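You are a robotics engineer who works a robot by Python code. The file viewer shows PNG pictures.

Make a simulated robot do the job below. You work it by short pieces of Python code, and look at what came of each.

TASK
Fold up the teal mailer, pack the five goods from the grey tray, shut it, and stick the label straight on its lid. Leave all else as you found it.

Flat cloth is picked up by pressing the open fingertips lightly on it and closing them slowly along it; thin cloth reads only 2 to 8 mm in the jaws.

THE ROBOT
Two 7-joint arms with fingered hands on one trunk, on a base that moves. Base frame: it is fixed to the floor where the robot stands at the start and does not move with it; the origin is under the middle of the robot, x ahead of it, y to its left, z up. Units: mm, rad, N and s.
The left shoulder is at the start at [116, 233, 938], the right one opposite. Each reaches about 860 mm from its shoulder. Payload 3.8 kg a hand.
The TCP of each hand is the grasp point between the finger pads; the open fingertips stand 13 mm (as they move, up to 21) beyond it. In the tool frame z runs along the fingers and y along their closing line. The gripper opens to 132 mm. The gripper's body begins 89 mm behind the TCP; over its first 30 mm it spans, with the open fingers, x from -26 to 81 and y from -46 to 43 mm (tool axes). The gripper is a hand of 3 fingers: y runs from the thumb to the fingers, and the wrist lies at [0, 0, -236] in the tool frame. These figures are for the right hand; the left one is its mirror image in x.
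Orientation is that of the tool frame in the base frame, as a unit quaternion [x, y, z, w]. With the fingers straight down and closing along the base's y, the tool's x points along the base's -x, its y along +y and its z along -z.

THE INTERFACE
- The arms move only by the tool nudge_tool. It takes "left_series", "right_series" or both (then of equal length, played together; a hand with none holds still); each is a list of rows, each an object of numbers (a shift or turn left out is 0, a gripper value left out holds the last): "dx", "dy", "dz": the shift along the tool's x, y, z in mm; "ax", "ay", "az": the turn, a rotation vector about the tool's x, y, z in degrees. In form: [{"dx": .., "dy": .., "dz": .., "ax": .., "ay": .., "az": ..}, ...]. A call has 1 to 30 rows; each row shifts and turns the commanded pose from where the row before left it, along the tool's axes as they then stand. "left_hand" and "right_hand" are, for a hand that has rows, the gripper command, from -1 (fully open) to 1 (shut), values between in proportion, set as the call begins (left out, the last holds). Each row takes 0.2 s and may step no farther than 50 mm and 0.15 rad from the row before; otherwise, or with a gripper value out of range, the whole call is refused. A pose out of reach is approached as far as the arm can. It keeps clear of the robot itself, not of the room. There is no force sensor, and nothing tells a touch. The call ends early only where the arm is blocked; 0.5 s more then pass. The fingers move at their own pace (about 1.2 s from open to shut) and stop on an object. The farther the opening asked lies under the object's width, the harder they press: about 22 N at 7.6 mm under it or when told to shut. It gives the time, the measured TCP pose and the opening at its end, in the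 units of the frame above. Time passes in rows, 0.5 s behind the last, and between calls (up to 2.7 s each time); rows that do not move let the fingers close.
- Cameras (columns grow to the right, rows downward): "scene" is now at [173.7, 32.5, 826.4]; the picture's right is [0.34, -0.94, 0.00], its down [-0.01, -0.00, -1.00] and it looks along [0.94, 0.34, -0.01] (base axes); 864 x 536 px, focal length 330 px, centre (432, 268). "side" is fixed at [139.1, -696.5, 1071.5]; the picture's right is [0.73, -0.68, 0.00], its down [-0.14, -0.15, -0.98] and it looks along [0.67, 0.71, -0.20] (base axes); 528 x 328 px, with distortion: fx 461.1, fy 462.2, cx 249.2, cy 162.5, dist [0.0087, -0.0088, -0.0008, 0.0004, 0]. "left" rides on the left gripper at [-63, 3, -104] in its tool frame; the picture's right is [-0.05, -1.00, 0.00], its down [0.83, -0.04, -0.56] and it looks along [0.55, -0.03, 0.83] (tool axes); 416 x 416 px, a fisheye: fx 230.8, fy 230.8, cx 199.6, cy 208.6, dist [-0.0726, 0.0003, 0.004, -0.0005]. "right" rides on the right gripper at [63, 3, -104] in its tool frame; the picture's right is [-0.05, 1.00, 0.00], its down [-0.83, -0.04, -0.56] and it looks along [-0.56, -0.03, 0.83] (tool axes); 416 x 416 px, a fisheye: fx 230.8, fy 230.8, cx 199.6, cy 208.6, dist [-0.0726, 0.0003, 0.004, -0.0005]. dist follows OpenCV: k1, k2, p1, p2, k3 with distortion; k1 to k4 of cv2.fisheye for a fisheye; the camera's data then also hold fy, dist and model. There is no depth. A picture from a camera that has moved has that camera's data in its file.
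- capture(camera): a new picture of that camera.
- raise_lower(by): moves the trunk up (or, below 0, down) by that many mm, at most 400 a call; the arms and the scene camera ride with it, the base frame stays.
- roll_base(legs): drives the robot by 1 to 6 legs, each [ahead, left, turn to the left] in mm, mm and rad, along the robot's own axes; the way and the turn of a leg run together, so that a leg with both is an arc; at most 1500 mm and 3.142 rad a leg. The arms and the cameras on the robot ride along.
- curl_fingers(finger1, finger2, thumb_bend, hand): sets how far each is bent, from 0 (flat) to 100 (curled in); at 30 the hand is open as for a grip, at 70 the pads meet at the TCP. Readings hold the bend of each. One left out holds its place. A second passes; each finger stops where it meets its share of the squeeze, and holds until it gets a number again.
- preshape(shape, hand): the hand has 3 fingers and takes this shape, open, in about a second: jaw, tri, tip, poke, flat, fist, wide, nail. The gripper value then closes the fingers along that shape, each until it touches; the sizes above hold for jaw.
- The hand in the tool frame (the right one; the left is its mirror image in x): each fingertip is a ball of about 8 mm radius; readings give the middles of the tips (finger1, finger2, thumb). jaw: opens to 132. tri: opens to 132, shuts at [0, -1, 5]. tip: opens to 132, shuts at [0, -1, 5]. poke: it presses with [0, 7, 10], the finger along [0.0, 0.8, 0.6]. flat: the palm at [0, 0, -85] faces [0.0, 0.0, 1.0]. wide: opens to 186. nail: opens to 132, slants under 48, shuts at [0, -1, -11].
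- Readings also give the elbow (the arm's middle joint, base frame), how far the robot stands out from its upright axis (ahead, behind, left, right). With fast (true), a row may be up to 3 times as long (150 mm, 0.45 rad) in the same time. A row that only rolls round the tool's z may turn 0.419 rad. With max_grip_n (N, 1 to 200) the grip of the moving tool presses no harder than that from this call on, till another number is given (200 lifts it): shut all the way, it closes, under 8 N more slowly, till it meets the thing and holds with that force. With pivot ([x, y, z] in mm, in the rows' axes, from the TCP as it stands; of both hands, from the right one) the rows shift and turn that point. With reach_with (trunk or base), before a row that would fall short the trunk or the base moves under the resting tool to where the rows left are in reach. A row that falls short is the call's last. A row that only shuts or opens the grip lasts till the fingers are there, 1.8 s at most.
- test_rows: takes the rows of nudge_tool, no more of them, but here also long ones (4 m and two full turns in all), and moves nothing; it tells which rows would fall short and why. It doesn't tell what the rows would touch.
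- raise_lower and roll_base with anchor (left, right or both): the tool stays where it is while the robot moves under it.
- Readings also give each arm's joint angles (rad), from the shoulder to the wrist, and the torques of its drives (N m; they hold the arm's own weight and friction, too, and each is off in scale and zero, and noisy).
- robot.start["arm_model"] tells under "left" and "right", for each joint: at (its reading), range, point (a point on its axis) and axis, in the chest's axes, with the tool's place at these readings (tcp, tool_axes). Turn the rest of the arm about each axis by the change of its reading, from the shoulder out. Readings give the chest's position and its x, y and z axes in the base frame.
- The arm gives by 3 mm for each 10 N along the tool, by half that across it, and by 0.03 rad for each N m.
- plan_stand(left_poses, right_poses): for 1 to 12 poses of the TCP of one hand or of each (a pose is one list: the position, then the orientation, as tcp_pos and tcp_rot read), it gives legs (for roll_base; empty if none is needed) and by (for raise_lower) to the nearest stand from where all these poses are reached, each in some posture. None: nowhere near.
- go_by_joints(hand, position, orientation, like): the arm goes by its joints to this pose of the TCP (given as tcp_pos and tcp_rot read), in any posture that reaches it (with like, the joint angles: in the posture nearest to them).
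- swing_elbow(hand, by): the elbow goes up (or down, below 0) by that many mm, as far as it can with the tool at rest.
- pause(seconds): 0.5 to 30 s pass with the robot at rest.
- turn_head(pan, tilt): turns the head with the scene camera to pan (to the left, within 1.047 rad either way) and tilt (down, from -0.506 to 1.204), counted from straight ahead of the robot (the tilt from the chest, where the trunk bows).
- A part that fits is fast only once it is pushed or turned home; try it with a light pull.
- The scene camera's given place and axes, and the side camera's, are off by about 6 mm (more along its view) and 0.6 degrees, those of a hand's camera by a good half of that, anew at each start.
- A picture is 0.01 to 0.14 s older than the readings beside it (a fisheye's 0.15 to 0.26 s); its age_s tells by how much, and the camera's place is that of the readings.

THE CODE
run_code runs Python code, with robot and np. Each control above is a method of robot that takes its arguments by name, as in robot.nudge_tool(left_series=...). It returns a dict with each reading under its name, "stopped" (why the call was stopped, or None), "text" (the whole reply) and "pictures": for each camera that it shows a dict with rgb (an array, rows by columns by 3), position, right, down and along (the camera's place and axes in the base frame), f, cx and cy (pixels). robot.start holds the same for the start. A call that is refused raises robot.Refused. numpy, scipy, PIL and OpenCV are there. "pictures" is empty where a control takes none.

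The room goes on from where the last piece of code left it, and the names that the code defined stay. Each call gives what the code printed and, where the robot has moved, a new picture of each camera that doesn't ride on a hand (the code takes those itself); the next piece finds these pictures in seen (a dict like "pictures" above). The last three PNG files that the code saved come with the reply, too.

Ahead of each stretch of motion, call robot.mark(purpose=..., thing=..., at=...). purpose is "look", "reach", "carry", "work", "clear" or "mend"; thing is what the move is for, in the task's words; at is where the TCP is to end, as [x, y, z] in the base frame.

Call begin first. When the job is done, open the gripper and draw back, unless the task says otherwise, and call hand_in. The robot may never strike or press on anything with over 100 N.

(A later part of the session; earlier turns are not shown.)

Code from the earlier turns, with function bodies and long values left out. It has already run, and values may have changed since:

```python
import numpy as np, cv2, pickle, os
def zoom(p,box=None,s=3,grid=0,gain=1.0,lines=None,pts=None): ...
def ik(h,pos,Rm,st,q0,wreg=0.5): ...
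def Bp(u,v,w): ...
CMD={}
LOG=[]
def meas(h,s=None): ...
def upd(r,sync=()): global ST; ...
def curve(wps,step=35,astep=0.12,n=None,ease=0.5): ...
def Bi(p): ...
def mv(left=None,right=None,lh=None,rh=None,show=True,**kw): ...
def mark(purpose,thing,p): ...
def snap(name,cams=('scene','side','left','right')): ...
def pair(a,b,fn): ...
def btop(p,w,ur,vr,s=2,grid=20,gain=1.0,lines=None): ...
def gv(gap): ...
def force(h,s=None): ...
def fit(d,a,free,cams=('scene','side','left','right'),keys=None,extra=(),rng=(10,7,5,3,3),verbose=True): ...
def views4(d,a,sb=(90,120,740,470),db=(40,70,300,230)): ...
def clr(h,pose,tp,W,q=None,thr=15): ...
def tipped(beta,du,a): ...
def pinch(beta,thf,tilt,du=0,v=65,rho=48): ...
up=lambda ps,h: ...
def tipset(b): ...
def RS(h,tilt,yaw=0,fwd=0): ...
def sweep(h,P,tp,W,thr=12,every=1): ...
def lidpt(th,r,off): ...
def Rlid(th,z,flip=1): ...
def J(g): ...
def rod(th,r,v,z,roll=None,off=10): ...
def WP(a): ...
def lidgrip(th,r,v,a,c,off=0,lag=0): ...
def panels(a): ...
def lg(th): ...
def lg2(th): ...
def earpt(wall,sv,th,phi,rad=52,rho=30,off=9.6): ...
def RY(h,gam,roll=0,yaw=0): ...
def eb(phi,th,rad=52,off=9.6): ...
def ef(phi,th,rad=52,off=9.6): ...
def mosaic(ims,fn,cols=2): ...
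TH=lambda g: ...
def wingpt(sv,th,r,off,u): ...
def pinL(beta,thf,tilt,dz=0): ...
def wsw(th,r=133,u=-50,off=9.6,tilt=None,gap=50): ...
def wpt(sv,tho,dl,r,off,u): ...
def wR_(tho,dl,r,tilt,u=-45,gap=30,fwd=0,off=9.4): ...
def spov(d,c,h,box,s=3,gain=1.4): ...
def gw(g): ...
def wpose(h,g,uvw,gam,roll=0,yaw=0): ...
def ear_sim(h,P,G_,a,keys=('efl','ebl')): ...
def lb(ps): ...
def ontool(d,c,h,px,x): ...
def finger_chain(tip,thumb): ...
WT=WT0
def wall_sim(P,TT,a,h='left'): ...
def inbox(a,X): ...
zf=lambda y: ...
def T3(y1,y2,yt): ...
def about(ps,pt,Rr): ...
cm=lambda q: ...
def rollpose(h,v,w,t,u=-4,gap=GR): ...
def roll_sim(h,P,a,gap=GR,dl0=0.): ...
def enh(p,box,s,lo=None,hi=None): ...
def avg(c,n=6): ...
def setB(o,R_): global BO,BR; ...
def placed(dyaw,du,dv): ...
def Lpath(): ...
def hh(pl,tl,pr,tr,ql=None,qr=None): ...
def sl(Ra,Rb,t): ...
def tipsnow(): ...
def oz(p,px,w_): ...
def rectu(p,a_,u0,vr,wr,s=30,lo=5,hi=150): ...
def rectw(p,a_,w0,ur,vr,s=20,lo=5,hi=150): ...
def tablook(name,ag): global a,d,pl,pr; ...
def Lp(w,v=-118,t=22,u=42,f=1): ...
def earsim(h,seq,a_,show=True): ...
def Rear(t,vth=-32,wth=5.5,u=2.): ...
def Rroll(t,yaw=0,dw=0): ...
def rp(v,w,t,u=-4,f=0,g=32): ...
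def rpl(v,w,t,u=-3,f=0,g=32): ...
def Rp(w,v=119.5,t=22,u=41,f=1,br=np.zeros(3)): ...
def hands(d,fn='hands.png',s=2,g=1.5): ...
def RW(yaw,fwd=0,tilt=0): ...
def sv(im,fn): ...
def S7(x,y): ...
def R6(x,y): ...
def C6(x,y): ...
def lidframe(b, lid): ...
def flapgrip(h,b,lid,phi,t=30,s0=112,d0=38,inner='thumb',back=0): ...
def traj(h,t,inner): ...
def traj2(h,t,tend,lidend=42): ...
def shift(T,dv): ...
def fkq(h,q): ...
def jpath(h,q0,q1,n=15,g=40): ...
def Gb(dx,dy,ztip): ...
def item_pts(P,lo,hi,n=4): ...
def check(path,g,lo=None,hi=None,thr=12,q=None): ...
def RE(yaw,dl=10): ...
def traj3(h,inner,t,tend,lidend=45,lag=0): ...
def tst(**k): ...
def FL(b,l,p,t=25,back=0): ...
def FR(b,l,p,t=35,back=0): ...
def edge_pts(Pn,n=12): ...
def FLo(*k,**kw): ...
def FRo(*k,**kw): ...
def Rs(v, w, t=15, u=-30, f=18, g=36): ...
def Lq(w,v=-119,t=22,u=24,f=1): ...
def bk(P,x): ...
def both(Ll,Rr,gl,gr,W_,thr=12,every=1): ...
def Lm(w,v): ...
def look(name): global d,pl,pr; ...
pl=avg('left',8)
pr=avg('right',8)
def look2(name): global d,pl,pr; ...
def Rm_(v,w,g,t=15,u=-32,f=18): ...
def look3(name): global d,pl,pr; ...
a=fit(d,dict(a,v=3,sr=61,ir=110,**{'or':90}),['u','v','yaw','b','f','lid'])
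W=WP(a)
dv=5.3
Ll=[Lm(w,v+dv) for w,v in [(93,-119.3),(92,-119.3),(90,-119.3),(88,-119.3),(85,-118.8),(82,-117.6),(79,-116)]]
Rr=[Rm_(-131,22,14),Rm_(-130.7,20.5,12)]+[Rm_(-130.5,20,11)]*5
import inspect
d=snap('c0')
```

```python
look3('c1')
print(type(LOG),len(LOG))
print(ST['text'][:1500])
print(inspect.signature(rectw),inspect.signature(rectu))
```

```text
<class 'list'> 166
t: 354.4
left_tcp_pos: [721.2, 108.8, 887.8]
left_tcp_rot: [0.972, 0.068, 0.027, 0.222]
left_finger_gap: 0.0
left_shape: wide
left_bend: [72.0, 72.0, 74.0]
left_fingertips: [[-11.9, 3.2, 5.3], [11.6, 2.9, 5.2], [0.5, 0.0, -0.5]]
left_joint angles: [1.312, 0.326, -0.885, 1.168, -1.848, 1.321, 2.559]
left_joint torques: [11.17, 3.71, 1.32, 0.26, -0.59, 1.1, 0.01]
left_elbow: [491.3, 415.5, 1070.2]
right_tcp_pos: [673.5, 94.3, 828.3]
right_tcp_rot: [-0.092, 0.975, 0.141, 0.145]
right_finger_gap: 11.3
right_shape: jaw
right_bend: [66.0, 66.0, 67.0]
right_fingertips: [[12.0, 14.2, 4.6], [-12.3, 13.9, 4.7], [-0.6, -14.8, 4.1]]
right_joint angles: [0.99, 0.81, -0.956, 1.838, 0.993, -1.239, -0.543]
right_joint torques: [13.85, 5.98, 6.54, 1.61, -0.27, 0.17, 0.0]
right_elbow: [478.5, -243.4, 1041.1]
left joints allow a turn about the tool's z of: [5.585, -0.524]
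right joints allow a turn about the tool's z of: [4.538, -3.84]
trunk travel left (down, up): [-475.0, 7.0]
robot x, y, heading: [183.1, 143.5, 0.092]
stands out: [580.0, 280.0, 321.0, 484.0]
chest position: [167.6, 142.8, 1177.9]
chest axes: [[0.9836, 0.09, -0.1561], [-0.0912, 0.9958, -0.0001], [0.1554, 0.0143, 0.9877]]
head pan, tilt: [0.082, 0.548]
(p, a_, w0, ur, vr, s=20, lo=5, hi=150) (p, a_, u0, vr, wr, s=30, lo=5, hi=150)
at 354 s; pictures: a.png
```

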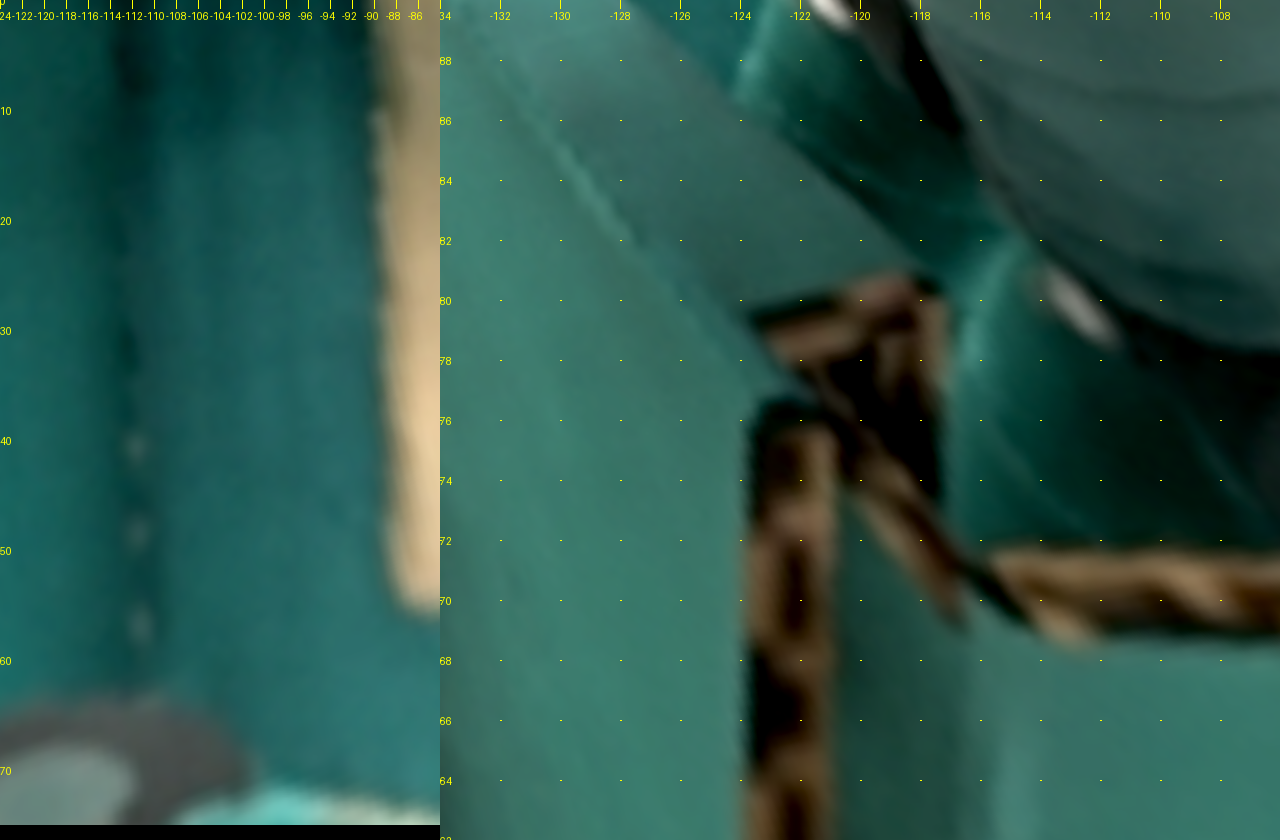

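```python
print(any('click' in str(l).lower() for l in LOG))
W=WP(a)
ql=np.array(ST['left_joint angles']);PL=meas('left');TL=ST['left_fingertips']
f=lambda c:{k:(float(v[0]),v[1]) for k,v in c.items()}
for gam in (10,16,24,30):
  for v,w in ((-108,47),(-108,40),(-100,45)):
    P=(Bp(0,v,w),RY('right',gam))
    q,e=ik('right',*P,ST,np.array(ST['right_joint angles']),0.5)
    print(gam,v,w,q,round(e,1),'open',f(clr('right',P,WT(186),W,q,12)),'| shut',f(clr('right',P,WT(160),W,q,8)),hh(PL,TL,P,WT(186),ql,q))
print(gw(146),gw(186),gw(170))
```

```text
False
10 -108 47 [ 1.18  0.73 -1.58  0.86  0.12  1.22 -0.61] 0.0 open {'f': (9.2, 'f1.13'), 'efr': (9.2, 'f1.13'), 'b': (12.0, 'th.13'), 'ebr': (12.0, 'th.13'), 'or': (12.0, 'f1.12'), 'table': (-15.1, 'body10')} | shut {'f': (-4.7, 'f1.13'), 'efr': (-4.7, 'f1.13'), 'b': (-3.4, 'th.13'), 'ebr': (-3.4, 'th.13'), 'or': (-1.3, 'f1.12'), 'ir': (5.4, 'f1.13'), 'table': (-15.1, 'body10')} (48.2, 29, 34)
10 -108 40 [ 1.17  0.71 -1.59  0.82  0.12  1.23 -0.62] 0.0 open {'f': (9.7, 'f1.13'), 'efr': (9.7, 'f1.13'), 'or': (12.0, 'f1.12'), 'tray': (7.7, 'body6'), 'table': (-22.1, 'body10')} | shut {'f': (-4.1, 'f1.13'), 'efr': (-4.1, 'f1.13'), 'b': (-2.7, 'th.13'), 'ebr': (-2.7, 'th.13'), 'or': (-1.3, 'f1.12'), 'ir': (6.0, 'f1.13'), 'tray': (7.7, 'body6'), 'table': (-22.1, 'body10')} (51.3, 29, 34)
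10 -100 45 [ 1.18  0.72 -1.59  0.86  0.12  1.2  -0.61] 0.0 open {'f': (4.9, 'f1.11'), 'efr': (4.9, 'f1.11'), 'b': (7.6, 'th.12'), 'ebr': (7.6, 'th.12'), 'or': (6.6, 'f1.9'), 'table': (-17.1, 'body10')} | shut {'f': (-7.4, 'f1.11'), 'efr': (-7.4, 'f1.11'), 'b': (-5.3, 'th.12'), 'ebr': (-5.2, 'th.11'), 'or': (-4.4, 'f1.9'), 'sr': (6.2, 'f1.9'), 'ir': (2.9, 'f1.12'), 'table': (-17.1, 'body10')} (43.5, 29, 33)
16 -108 47 [ 1.24  0.79 -1.64  0.97  0.08  1.1  -0.57] 0.0 open {'f': (8.1, 'f1.12'), 'efr': (8.1, 'f1.12'), 'b': (11.5, 'th.13'), 'ebr': (11.5, 'th.13'), 'or': (11.0, 'f1.11'), 'tray': (9.8, 'body10'), 'table': (-2.6, 'body10')} | shut {'f': (-5.3, 'f1.12'), 'efr': (-5.3, 'f1.12'), 'b': (-3.6, 'th.13'), 'ebr': (-3.6, 'th.13'), 'or': (-1.6, 'f1.12'), 'sr': (6.0, 'f1.9'), 'ir': (4.9, 'f1.13'), 'table': (-2.6, 'body10')} (45.1, 29, 34)
16 -108 40 [ 1.23  0.77 -1.65  0.95  0.09  1.11 -0.58] 0.0 open {'f': (8.5, 'f1.12'), 'efr': (8.5, 'f1.12'), 'or': (11.0, 'f1.11'), 'tray': (11.9, 'body10'), 'table': (-9.6, 'body10')} | shut {'f': (-4.9, 'f1.12'), 'efr': (-4.9, 'f1.12'), 'b': (-2.8, 'th.13'), 'ebr': (-2.8, 'th.13'), 'or': (-1.6, 'f1.12'), 'ir': (5.4, 'f1.13'), 'table': (-9.6, 'body10')} (47.8, 29, 34)
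16 -100 45 [ 1.24  0.77 -1.65  0.98  0.09  1.09 -0.57] 0.0 open {'f': (3.5, 'f1.11'), 'efr': (3.5, 'f1.11'), 'b': (7.1, 'th.12'), 'ebr': (7.1, 'th.12'), 'or': (5.4, 'f1.9'), 'sr': (10.2, 'f1.8'), 'table': (-4.6, 'body10')} | shut {'f': (-8.4, 'f1.11'), 'efr': (-8.4, 'f1.11'), 'b': (-5.7, 'th.11'), 'ebr': (-5.7, 'th.11'), 'or': (-5.5, 'f1.9'), 'sr': (3.9, 'f1.8'), 'ir': (2.2, 'f1.11'), 'table': (-4.6, 'body10')} (39.6, 29, 33)
24 -108 47 [ 0.75  0.39 -0.12  1.11  1.57 -1.52 -3.  ] 4.4 open {'f': (6.4, 'f1.12'), 'efr': (6.4, 'f1.12'), 'b': (10.7, 'th.13'), 'ebr': (10.7, 'th.13'), 'or': (8.8, 'f1.9'), 'sr': (11.8, 'f1.9'), 'tray': (8.7, 'body10')} | shut {'f': (-6.6, 'f1.12'), 'efr': (-6.6, 'f1.12'), 'b': (-3.8, 'th.13'), 'ebr': (-3.8, 'th.13'), 'or': (-2.6, 'f1.11'), 'sr': (3.0, 'f1.9'), 'ir': (4.0, 'f1.12')} (40.6, 28, 33)
24 -108 40 [ 1.33  0.82 -1.75  1.08  0.05  0.97 -0.52] 0.0 open {'f': (6.8, 'f1.12'), 'efr': (6.8, 'f1.12'), 'b': (11.3, 'th.13'), 'ebr': (11.3, 'th.13'), 'or': (8.8, 'f1.9'), 'tray': (6.7, 'body10'), 'table': (7.6, 'body10')} | shut {'f': (-6.0, 'f1.12'), 'efr': (-6.0, 'f1.12'), 'b': (-3.0, 'th.13'), 'ebr': (-3.0, 'th.13'), 'or': (-2.6, 'f1.11'), 'sr': (7.9, 'f1.9'), 'ir': (4.7, 'f1.12'), 'tray': (6.7, 'body10'), 'table': (7.6, 'body10')} (42.5, 29, 33)
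24 -100 45 [ 0.75  0.38 -0.13  1.11  1.57 -1.5  -3.  ] 3.9 open {'f': (1.1, 'f1.9'), 'efr': (1.1, 'f1.9'), 'b': (6.1, 'th.11'), 'ebr': (6.1, 'th.11'), 'or': (3.8, 'f1.9'), 'sr': (6.4, 'f1.8'), 'ir': (10.9, 'f1.9')} | shut {'f': (-8.5, 'f1.11'), 'efr': (-8.2, 'f1.9'), 'b': (-6.6, 'th.11'), 'ebr': (-6.6, 'th.11'), 'or': (-6.2, 'f1.9'), 'sr': (-0.5, 'f1.8'), 'ir': (0.6, 'f1.9')} (34.5, 29, 33)
30 -108 47 [ 0.8   0.53 -0.37  1.16  1.71 -1.38 -2.96] 0.0 open {'f': (5.1, 'f1.11'), 'efr': (5.1, 'f1.11'), 'b': (9.9, 'th.12'), 'ebr': (9.9, 'th.12'), 'or': (7.0, 'f1.9'), 'sr': (9.8, 'f1.9')} | shut {'f': (-6.8, 'f1.12'), 'efr': (-6.7, 'f1.12'), 'b': (-3.9, 'th.13'), 'ebr': (-3.9, 'th.13'), 'or': (-3.4, 'f1.9'), 'sr': (0.9, 'f1.9'), 'ir': (3.3, 'f1.12')} (36.6, 27, 33)
30 -108 40 [ 0.8   0.52 -0.37  1.14  1.71 -1.38 -2.98] 0.0 open {'f': (5.4, 'f1.11'), 'efr': (5.4, 'f1.11'), 'b': (10.4, 'th.12'), 'ebr': (10.4, 'th.12'), 'or': (7.0, 'f1.9'), 'sr': (10.9, 'f1.8'), 'tray': (11.0, 'body10')} | shut {'f': (-6.2, 'f1.12'), 'efr': (-6.2, 'f1.12'), 'b': (-3.2, 'th.13'), 'ebr': (-3.2, 'th.13'), 'or': (-3.4, 'f1.9'), 'sr': (5.2, 'f1.8'), 'ir': (3.9, 'f1.12')} (38.4, 29, 33)
30 -100 45 [ 0.8   0.52 -0.38  1.16  1.7  -1.37 -2.95] 0.0 open {'f': (-0.9, 'f1.9'), 'efr': (-0.9, 'f1.9'), 'b': (4.9, 'th.11'), 'ebr': (4.9, 'th.11'), 'or': (1.5, 'f1.8'), 'sr': (3.9, 'f1.8'), 'ir': (8.6, 'f1.8')} | shut {'f': (-9.8, 'f1.9'), 'efr': (-10.4, 'f1.9'), 'b': (-7.4, 'th.11'), 'ebr': (-7.4, 'th.11'), 'or': (-6.4, 'f1.8'), 'sr': (-3.6, 'f1.8'), 'ir': (-0.9, 'f1.9')} (30.6, 28, 33)
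-0.5698924731182795 -1.0 -0.8279569892473118
at 354 s; pictures: none, as the robot has not moved
```

```python
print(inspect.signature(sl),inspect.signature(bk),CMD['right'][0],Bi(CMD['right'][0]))
PS=(Bp(0,-103,46),RY('right',27))
P1=Rm_(-134,55,20);P2=Rm_(-135,92,20,u=-36)
P4=bk(PS,55)
P3=(Bp(-35,-150,104),sl(P2[1],P4[1],0.4))
path=curve([CMD['right'],P1,P2,P3,P4],step=30,astep=0.13)
print(len(path));print(tst(right=path))
q=np.array(ST['right_joint angles'])
for P in path:
    q,e=ik('right',*P,ST,q,0.5)
    print(Bi(P[0]).round(0),f(clr('right',P,J(20),W,q,12)),hh(PL,TL,P,J(20),ql,q)[0],q,round(e,1))
print(f(clr('right',P4,WT(186),W,q,20)),hh(PL,TL,P4,WT(186),ql,q))
print(tst(right=path+[bk(PS,25),PS]))
```

```text
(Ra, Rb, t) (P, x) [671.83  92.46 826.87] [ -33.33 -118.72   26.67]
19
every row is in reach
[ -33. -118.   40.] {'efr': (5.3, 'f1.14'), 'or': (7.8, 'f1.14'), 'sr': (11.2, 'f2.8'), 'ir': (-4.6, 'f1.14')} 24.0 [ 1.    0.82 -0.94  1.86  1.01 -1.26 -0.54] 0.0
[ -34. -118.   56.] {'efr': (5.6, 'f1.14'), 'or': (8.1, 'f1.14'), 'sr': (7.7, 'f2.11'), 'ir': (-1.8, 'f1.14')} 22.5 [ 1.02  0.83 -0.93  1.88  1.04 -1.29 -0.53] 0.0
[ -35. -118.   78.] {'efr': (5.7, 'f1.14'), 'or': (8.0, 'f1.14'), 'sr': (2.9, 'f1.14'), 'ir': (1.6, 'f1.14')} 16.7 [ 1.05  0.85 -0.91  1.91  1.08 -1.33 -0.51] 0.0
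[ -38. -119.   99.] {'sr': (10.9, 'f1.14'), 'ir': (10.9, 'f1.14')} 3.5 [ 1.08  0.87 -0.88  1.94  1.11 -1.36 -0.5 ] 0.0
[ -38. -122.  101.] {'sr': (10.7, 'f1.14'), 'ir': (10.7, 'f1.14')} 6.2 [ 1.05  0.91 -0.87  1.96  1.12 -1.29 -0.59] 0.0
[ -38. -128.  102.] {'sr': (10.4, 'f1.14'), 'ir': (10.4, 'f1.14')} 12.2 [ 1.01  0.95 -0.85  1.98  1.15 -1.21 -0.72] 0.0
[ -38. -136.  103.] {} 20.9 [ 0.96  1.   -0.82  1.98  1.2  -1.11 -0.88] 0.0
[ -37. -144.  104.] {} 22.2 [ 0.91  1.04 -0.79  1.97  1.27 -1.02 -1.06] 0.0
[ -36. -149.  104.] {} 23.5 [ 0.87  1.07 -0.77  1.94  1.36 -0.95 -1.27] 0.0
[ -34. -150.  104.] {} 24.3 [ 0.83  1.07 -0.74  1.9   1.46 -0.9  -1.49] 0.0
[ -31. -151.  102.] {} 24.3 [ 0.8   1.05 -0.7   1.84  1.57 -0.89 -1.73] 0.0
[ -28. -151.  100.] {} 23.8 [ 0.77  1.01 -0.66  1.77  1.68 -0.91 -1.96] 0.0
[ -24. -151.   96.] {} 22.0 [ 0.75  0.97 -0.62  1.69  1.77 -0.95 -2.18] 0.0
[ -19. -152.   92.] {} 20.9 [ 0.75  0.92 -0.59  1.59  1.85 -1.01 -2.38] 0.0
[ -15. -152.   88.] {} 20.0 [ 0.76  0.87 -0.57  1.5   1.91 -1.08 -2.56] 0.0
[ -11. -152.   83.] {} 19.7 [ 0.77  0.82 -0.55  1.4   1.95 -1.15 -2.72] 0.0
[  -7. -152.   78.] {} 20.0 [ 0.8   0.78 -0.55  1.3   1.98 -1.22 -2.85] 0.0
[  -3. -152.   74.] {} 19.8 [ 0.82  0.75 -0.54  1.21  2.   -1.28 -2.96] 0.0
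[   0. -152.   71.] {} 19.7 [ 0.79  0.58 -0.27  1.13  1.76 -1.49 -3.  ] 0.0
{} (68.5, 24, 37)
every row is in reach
at 354 s; pictures: scene, side
```

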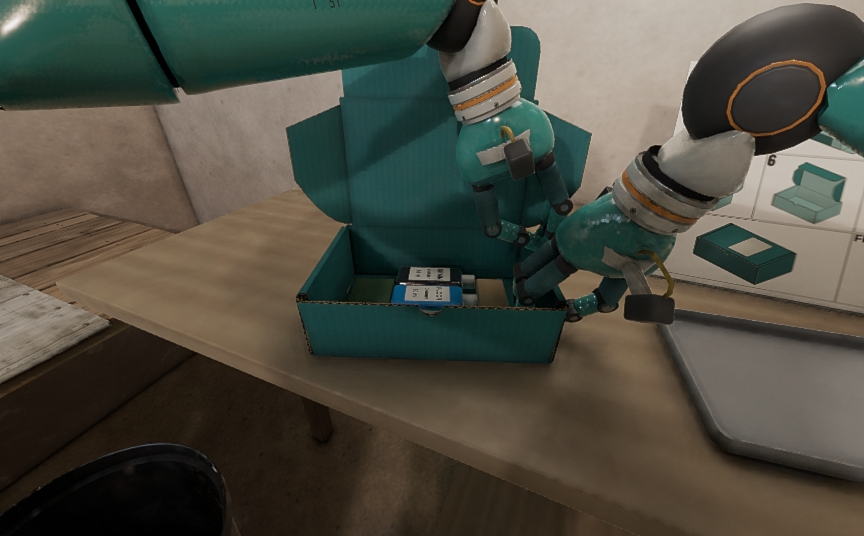

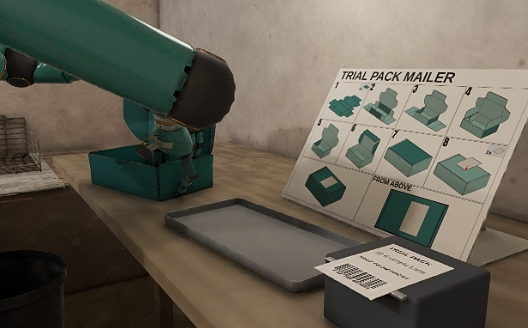

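```python
P1=Rm_(-135,52,26,t=15,u=-37);P2=Rm_(-137,86,26,t=20,u=-48)
PS=(Bp(0,-103,46),RY('right',29));P4=bk(PS,55)
P3=(Bp(-42,-152,104),sl(P2[1],P4[1],0.35))
path=curve([CMD['right'],P1,P2,P3,P4],step=30,astep=0.13)
print(len(path));print(tst(right=path))
q=np.array(ST['right_joint angles'])
for P in path:
    q,e=ik('right',*P,ST,q,0.5)
    print(Bi(P[0]).round(0),f(clr('right',P,J(26),W,q,12)),hh(PL,TL,P,J(26),ql,q),q,round(e,1))
print(f(clr('right',P4,WT(186),W,q,20)),hh(PL,TL,P4,WT(186),ql,q))
print(tst(right=path+[bk(PS,25),PS]))
```

```text
18
every row is in reach
[ -35. -117.   40.] {'f': (11.9, 'f1.4'), 'efr': (9.3, 'f1.14'), 'or': (10.4, 'th.14'), 'ir': (-0.5, 'f1.14')} (25.2, 4, 57) [ 1.    0.82 -0.95  1.86  1.01 -1.26 -0.53] 0.0
[ -38. -116.   57.] {'efr': (10.2, 'f1.14'), 'or': (9.4, 'th.14'), 'sr': (11.6, 'f2.12'), 'ir': (3.0, 'f1.14')} (22.6, 55, 47) [ 1.02  0.84 -0.93  1.9   1.03 -1.29 -0.51] 0.0
[ -45. -116.   79.] {'efr': (10.5, 'f1.14'), 'or': (9.4, 'th.14'), 'sr': (6.7, 'f1.14'), 'ir': (6.3, 'f1.14')} (16.7, 55, 17) [ 1.02  0.87 -0.89  1.95  1.09 -1.3  -0.51] 0.0
[ -50. -119.   96.] {'sr': (11.8, 'f1.14'), 'ir': (11.8, 'f1.14')} (8.5, 55, 19) [ 1.01  0.92 -0.85  1.98  1.15 -1.27 -0.54] 0.0
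[ -50. -125.   99.] {'sr': (10.9, 'f1.14'), 'ir': (10.9, 'f1.14')} (13.7, 55, 19) [ 0.97  0.96 -0.82  2.    1.18 -1.2  -0.67] 0.0
[ -49. -135.  102.] {} (23.9, 55, 19) [ 0.93  1.01 -0.8   2.    1.23 -1.12 -0.83] 0.0
[ -47. -144.  103.] {} (31.9, 8, 29) [ 0.89  1.05 -0.77  1.98  1.3  -1.04 -1.02] 0.0
[ -44. -151.  104.] {} (31.6, 8, 29) [ 0.85  1.07 -0.74  1.95  1.39 -0.97 -1.24] 0.0
[ -40. -152.  104.] {} (30.9, 8, 29) [ 0.82  1.06 -0.71  1.9   1.48 -0.93 -1.46] 0.0
[ -36. -153.  103.] {} (29.9, 8, 29) [ 0.79  1.04 -0.68  1.84  1.58 -0.92 -1.69] 0.0
[ -31. -153.  101.] {} (28.3, 9, 44) [ 0.77  1.01 -0.65  1.77  1.68 -0.94 -1.92] 0.0
[ -26. -154.   97.] {} (25.4, 9, 44) [ 0.75  0.97 -0.61  1.69  1.76 -0.98 -2.14] 0.0
[ -21. -154.   94.] {} (23.7, 9, 44) [ 0.75  0.92 -0.59  1.6   1.83 -1.04 -2.34] 0.0
[ -16. -154.   89.] {} (22.0, 12, 44) [ 0.76  0.87 -0.57  1.51  1.88 -1.1  -2.52] 0.0
[ -12. -153.   85.] {} (21.1, 13, 44) [ 0.78  0.83 -0.55  1.41  1.92 -1.16 -2.67] 0.0
[  -7. -153.   80.] {} (20.8, 13, 44) [ 0.81  0.79 -0.55  1.32  1.95 -1.23 -2.81] 0.0
[  -3. -152.   76.] {} (20.7, 29, 44) [ 0.83  0.75 -0.54  1.24  1.97 -1.28 -2.92] 0.0
[   0. -151.   73.] {} (19.2, 29, 44) [ 0.84  0.7  -0.49  1.16  1.93 -1.36 -3.  ] 0.0
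{} (66.2, 23, 34)
every row is in reach
at 354 s; pictures: scene, side
```

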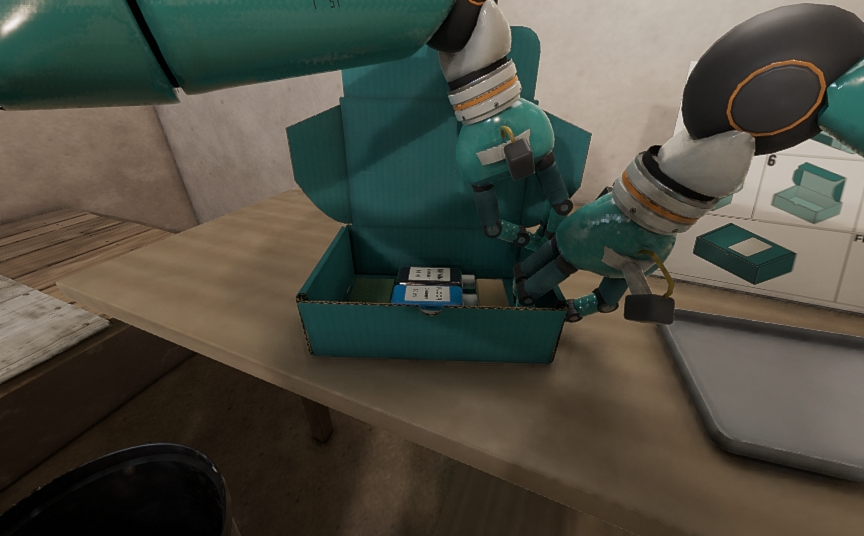

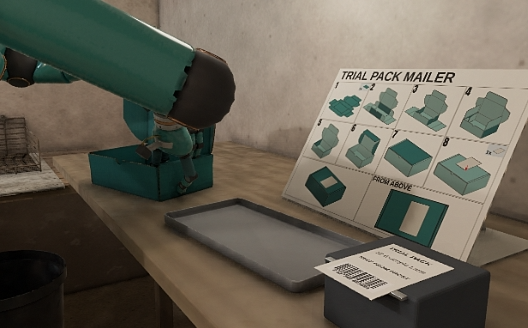

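```python
mark('mend','teal mailer: square the front and back walls',P4[0])
Lp_=[Lm(78,-115.6+dv),Lm(77,-115.2+dv)]
Lp_=Lp_+[Lp_[-1]]*(len(path)-2)
r=mv(left=Lp_,right=path,rh=gv(26))
print(force('left'),force('right'))
upd(robot.preshape(shape='wide',hand='right'))
d=snap('c2');views4(d,a)
```

```text
t 359.0 stopped: None chest [167.7, 141.7, 1177.2]
left box [  18.  -109.5   87.4] err [-0.4 -1.1  7.5] fkerr [-0.1 -2.6  5.1] rot [-0.9 -0.3 -0.2] F [-0.2 -0.6 14.3] gap 0.0 wide [72.0, 72.0, 74.0]
   tips [[6.1, -114.7, 83.8], [29.6, -114.4, 84.2], [18.4, -109.3, 87.9]] tool [[-11.9, 3.2, 5.3], [11.6, 2.9, 5.2], [0.5, 0.0, -0.5]] q [1.309, 0.326, -0.887, 1.164, -1.848, 1.319, 2.557]
right box [   0.9 -149.1   73.6] err [0.9 2.  0.9] fkerr [1.5 0.7 0.1] rot [ 0.2  0.3 -0. ] F [ 0.2 -1.1 -1.8] gap 24.2 jaw [62.0, 62.0, 63.0]
   tips [[-20.6, -149.8, 60.8], [-20.2, -138.9, 81.7], [22.8, -144.6, 71.0]] tool [[11.7, 21.5, 5.6], [-11.9, 21.2, 5.0], [0.1, -21.9, 5.1]] q [0.853, 0.709, -0.525, 1.154, 1.965, -1.339, -3.009]
[-0.2 -0.6 14.3] [ 0.2 -1.1 -1.8]
at 360 s; pictures: scene, side, a.png, b.png, c.png
```

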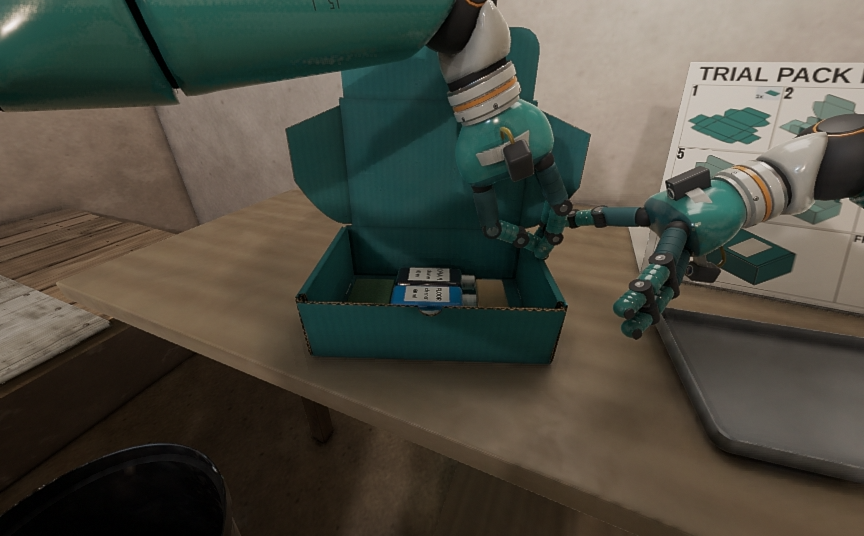

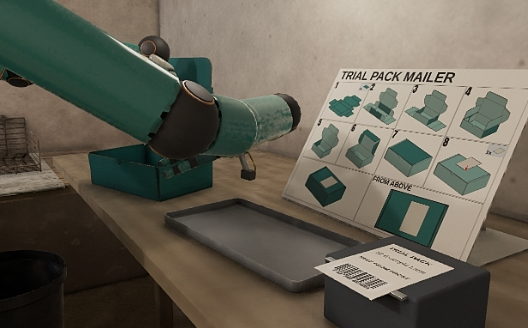

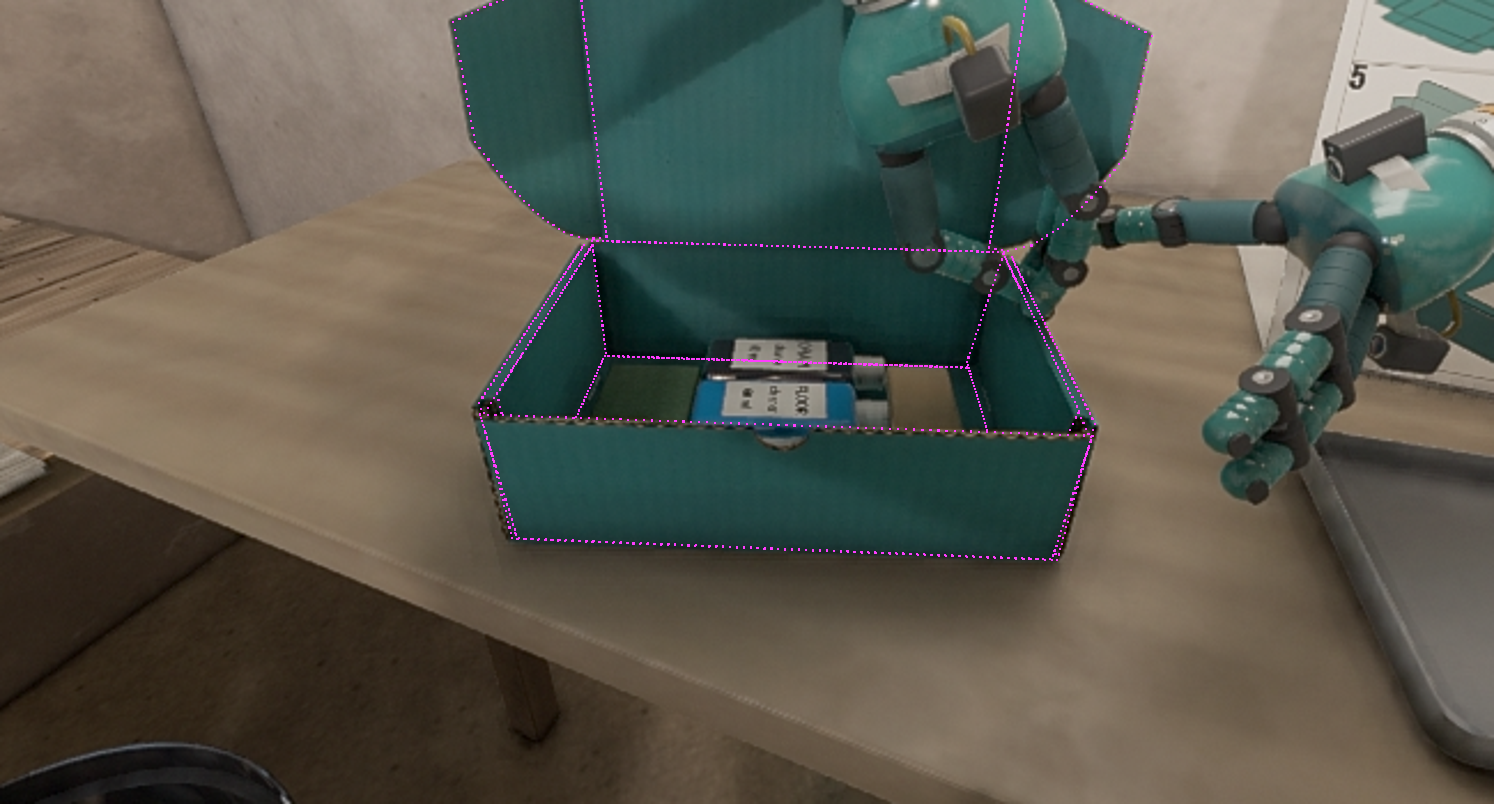

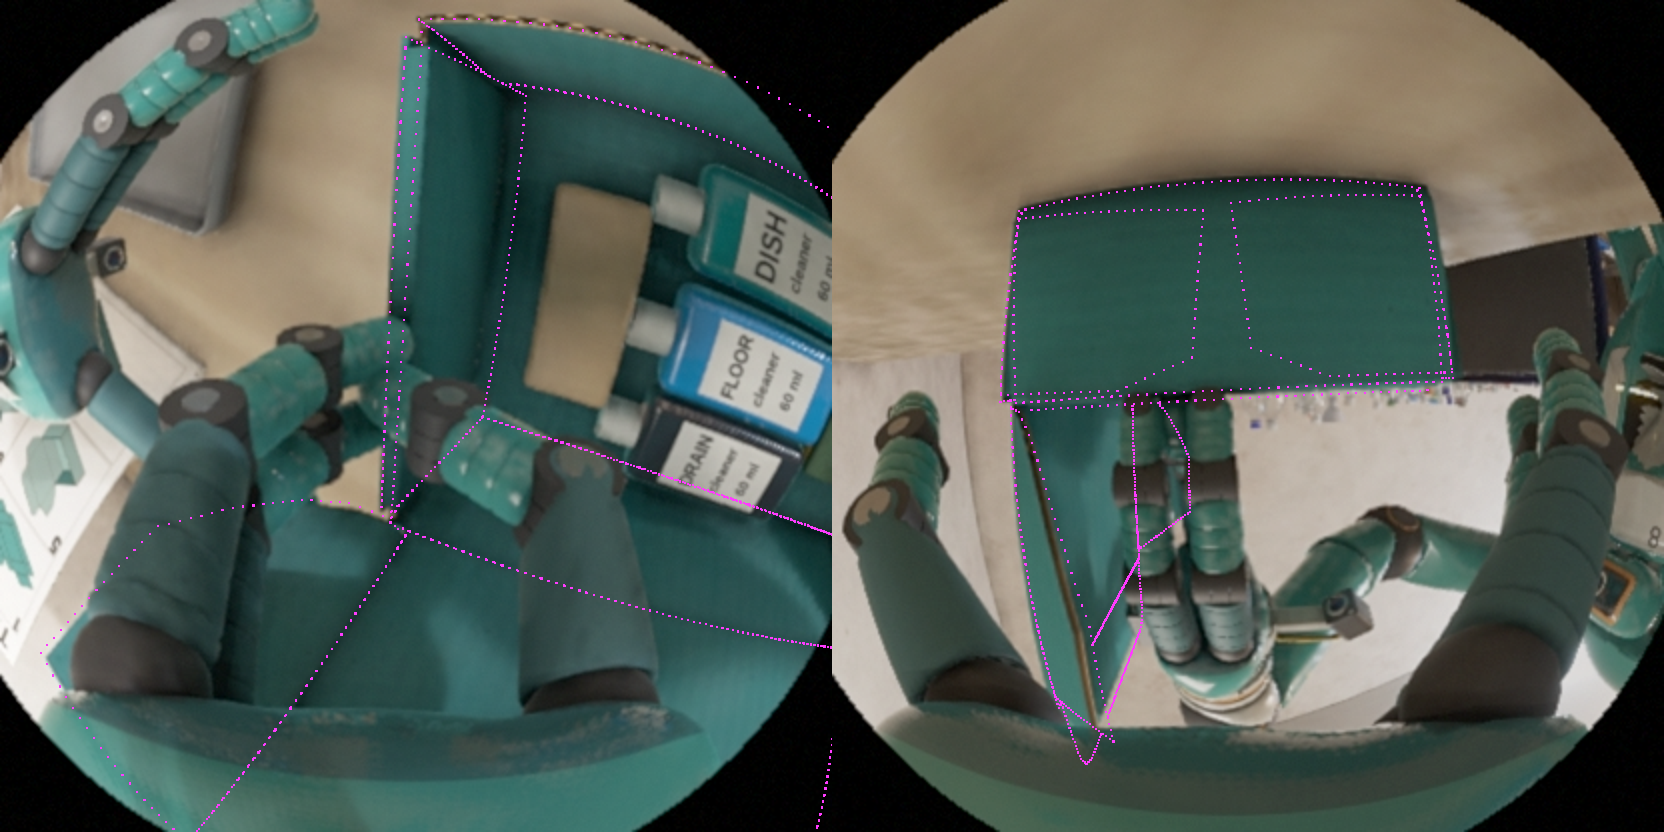

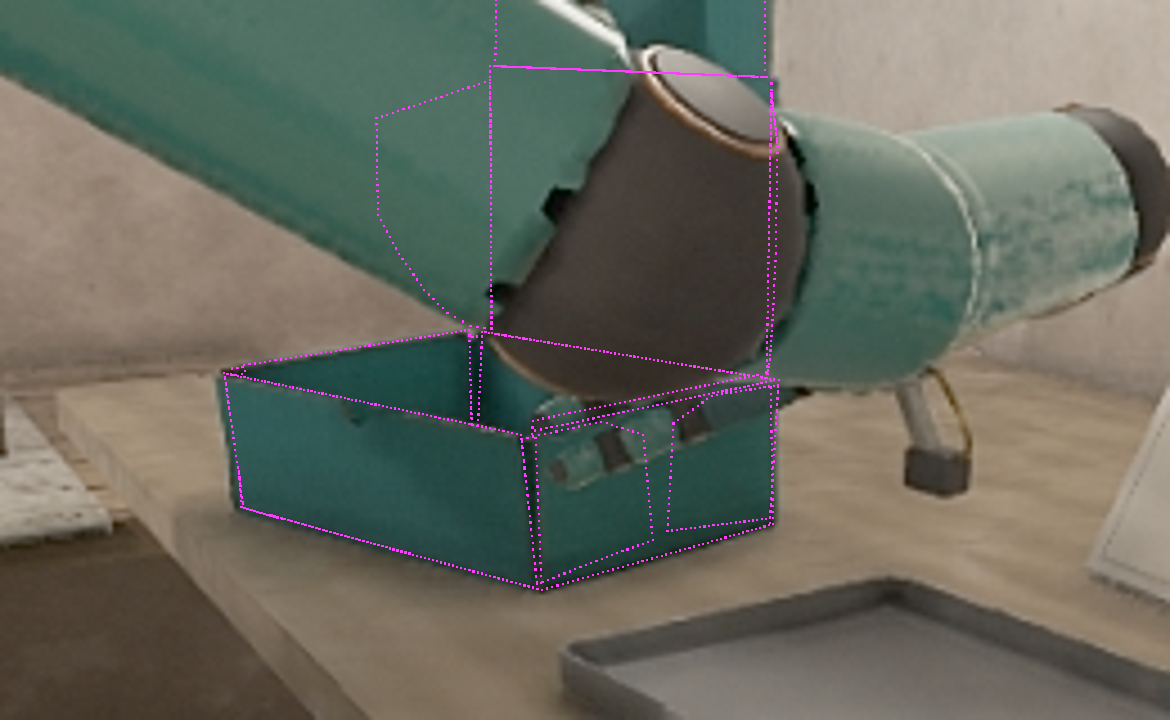

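```python
pl=avg('left',10);pr=avg('right',6)
im,raw=rectw(pl,a,2.5,(-80,75),(-135,-84),s=7,hi=110)
pL0=pl
im2=zoom(pl,(180,0,280,130),s=8) if False else None
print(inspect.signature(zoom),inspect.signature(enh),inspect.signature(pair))
sv(im,'a.png')
import PIL.Image as I
c=pl['rgb'][0:130,180:290].astype(float);c=np.clip((c/160)**0.7*255,0,255).astype(np.uint8)
I.fromarray(c).resize((880,1040),I.BICUBIC).save('b.png')
```

```text
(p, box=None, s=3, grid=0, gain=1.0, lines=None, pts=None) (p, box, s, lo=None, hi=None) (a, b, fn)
at 360 s; pictures: a.png, b.png
```

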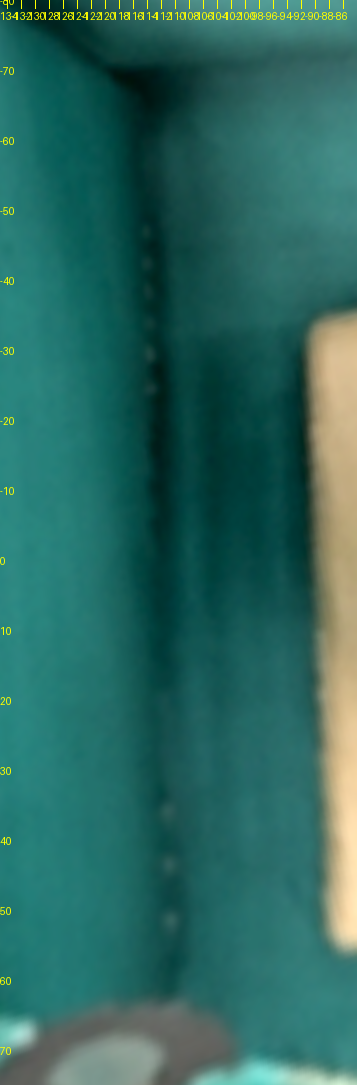

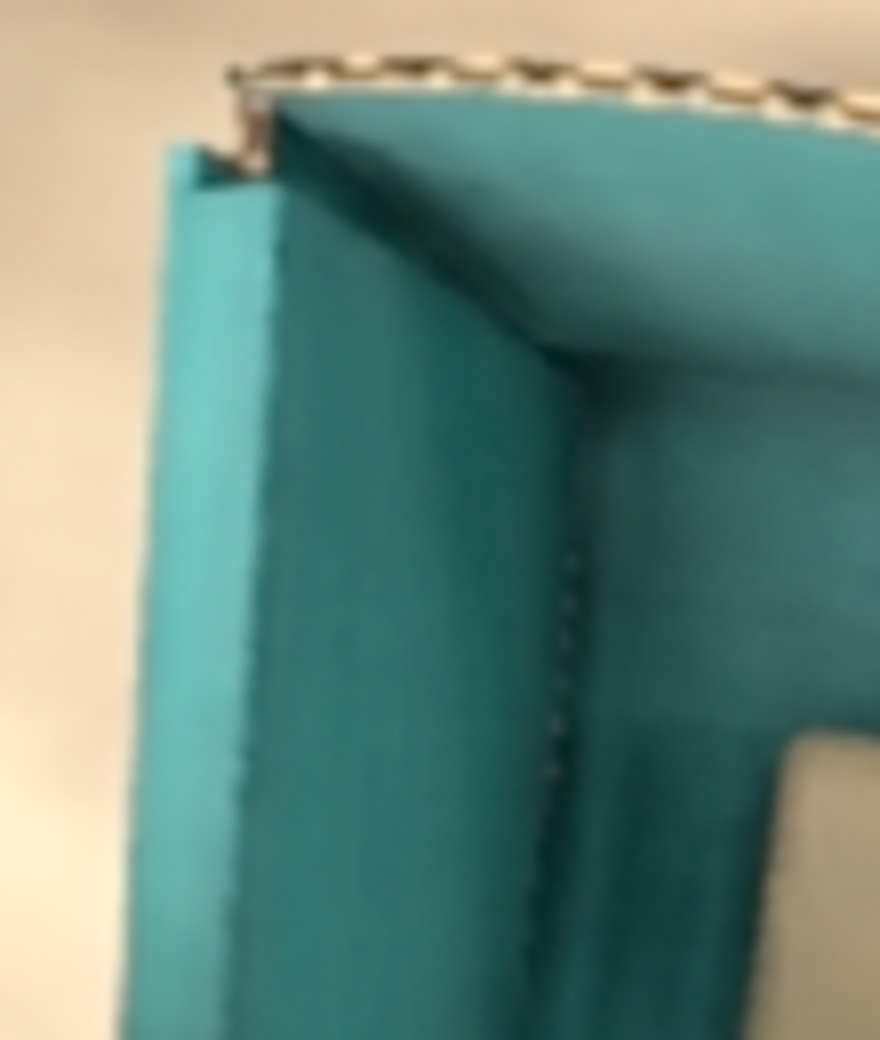

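```python
ql=np.array(ST['left_joint angles']);PL=meas('left');TL=ST['left_fingertips']
for b_ in (84,87,90):
    W2=WP(dict(a,b=b_,f=max(85.5,b_)))
    print(b_,f(clr('left',PL,TL,W2,ql,20)))
    print('   R',f(clr('right',PS,WT(154),W2,None,14)))
print(f(clr('right',PS,WT(186),W,None,14)))
path=curve([CMD['right'],PS],step=14)
print(len(path),tst(right=path))
```

```text
84 {'efr': (17.5, 'f1.14'), 'ebr': (2.8, 'f2.14'), 'dr': (12.7, 'f2.4'), 'or': (-0.7, 'f1.14'), 'sr': (-3.4, 'f1.14'), 'ir': (-3.4, 'f1.14')}
   R {'f': (-9.1, 'f1.12'), 'efr': (-8.7, 'f1.9'), 'b': (-8.0, 'th.12'), 'ebr': (-7.2, 'th.12'), 'lid': (12.8, 'th.9'), 'dr': (11.6, 'th.8'), 'or': (-8.3, 'f1.9'), 'sr': (-2.8, 'f1.8'), 'ir': (-1.4, 'f1.9')}
87 {'efr': (18.2, 'f1.14'), 'ebr': (3.8, 'f2.14'), 'lid': (14.9, 'body12'), 'tuck': (14.3, 'body9'), 'dr': (7.3, 'f2.4'), 'or': (-0.7, 'f1.14'), 'sr': (-3.4, 'f1.14'), 'ir': (-3.4, 'f1.14')}
   R {'f': (-9.3, 'f1.11'), 'efr': (-8.7, 'f1.9'), 'b': (-5.9, 'th.11'), 'ebr': (-5.9, 'th.11'), 'lid': (12.7, 'th.9'), 'dr': (12.0, 'th.8'), 'or': (-8.3, 'f1.9'), 'sr': (-2.8, 'f1.8'), 'ir': (-1.4, 'f1.9')}
90 {'ebr': (5.8, 'f2.14'), 'lid': (4.7, 'body12'), 'tuck': (-0.7, 'body9'), 'dr': (1.8, 'f2.4'), 'or': (-0.7, 'f1.14'), 'sr': (-3.4, 'f1.14'), 'ir': (-3.4, 'f1.14')}
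   R {'f': (-7.8, 'f1.9'), 'efr': (-7.8, 'f1.9'), 'b': (-3.5, 'th.11'), 'ebr': (-3.5, 'th.11'), 'lid': (13.1, 'th.9'), 'dr': (12.9, 'th.8'), 'or': (-8.3, 'f1.9'), 'sr': (-2.8, 'f1.8'), 'ir': (-1.4, 'f1.9')}
{'f': (1.6, 'f1.9'), 'efr': (1.6, 'f1.9'), 'b': (6.9, 'th.12'), 'ebr': (6.9, 'th.12'), 'or': (4.2, 'f1.9'), 'sr': (6.4, 'f1.8'), 'ir': (11.1, 'f1.9')}
5 every row is in reach
at 360 s; pictures: scene, side
```

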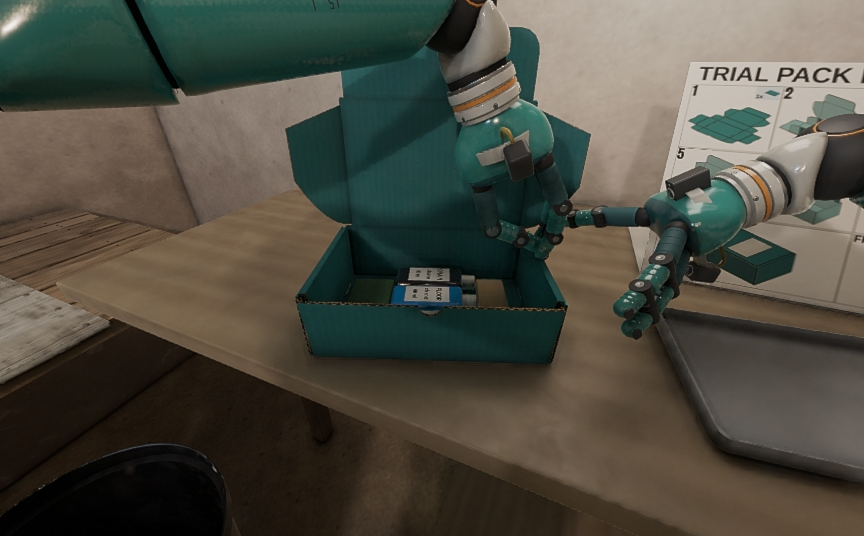

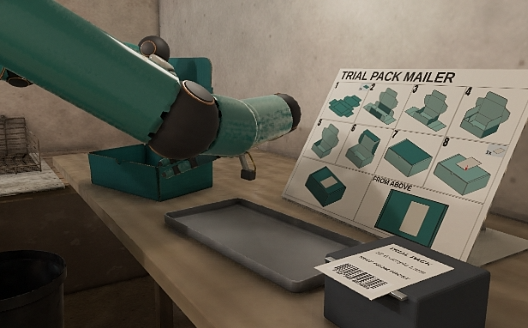

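```python
PS=(Bp(-0.5,-108,47),RY('right',29))
path=curve([CMD['right'],PS],step=14)
mark('mend','teal mailer: square the front and back walls',PS[0])
r=mv(right=path,show=False)
r=mv(right=[PS]*3,rh=gw(148),max_grip_n=16)
print(force('left'),force('right'))
d=snap('c3');views4(d,a)
```

```text
t 363.0 stopped: None chest [167.5, 141.4, 1177.2]
left box [  18.  -109.4   87.4] err [-0.4 -1.   7.5] fkerr [-0.2 -2.8  5.2] rot [-0.8 -0.3 -0.2] F [ 0.4 -0.4 13.7] gap 0.0 wide [72.0, 72.0, 74.0]
   tips [[6.1, -114.6, 83.8], [29.6, -114.3, 84.2], [18.5, -109.2, 87.9]] tool [[-11.9, 3.2, 5.3], [11.6, 2.9, 5.2], [0.5, 0.0, -0.5]] q [1.309, 0.326, -0.887, 1.164, -1.848, 1.319, 2.555]
right box [   1.3 -107.2   49. ] err [1.8 0.8 2. ] fkerr [ 1.4 -2.2  0.1] rot [ 0.2  0.1 -0.1] F [-1.9 -4.5  0.1] gap 161.9 wide [20.0, 19.0, 11.0]
   tips [[-83.9, -115.4, 40.1], [-85.7, -103.5, 60.3], [85.8, -109.2, 50.4]] tool [[12.0, 85.2, -3.0], [-11.4, 87.1, -2.3], [-0.5, -84.5, -2.4]] q [0.848, 0.625, -0.555, 1.141, 1.909, -1.274, -3.004]
[ 0.4 -0.4 13.7] [-1.9 -4.5  0.1]
at 363 s; pictures: scene, side, a.png, b.png, c.png
```

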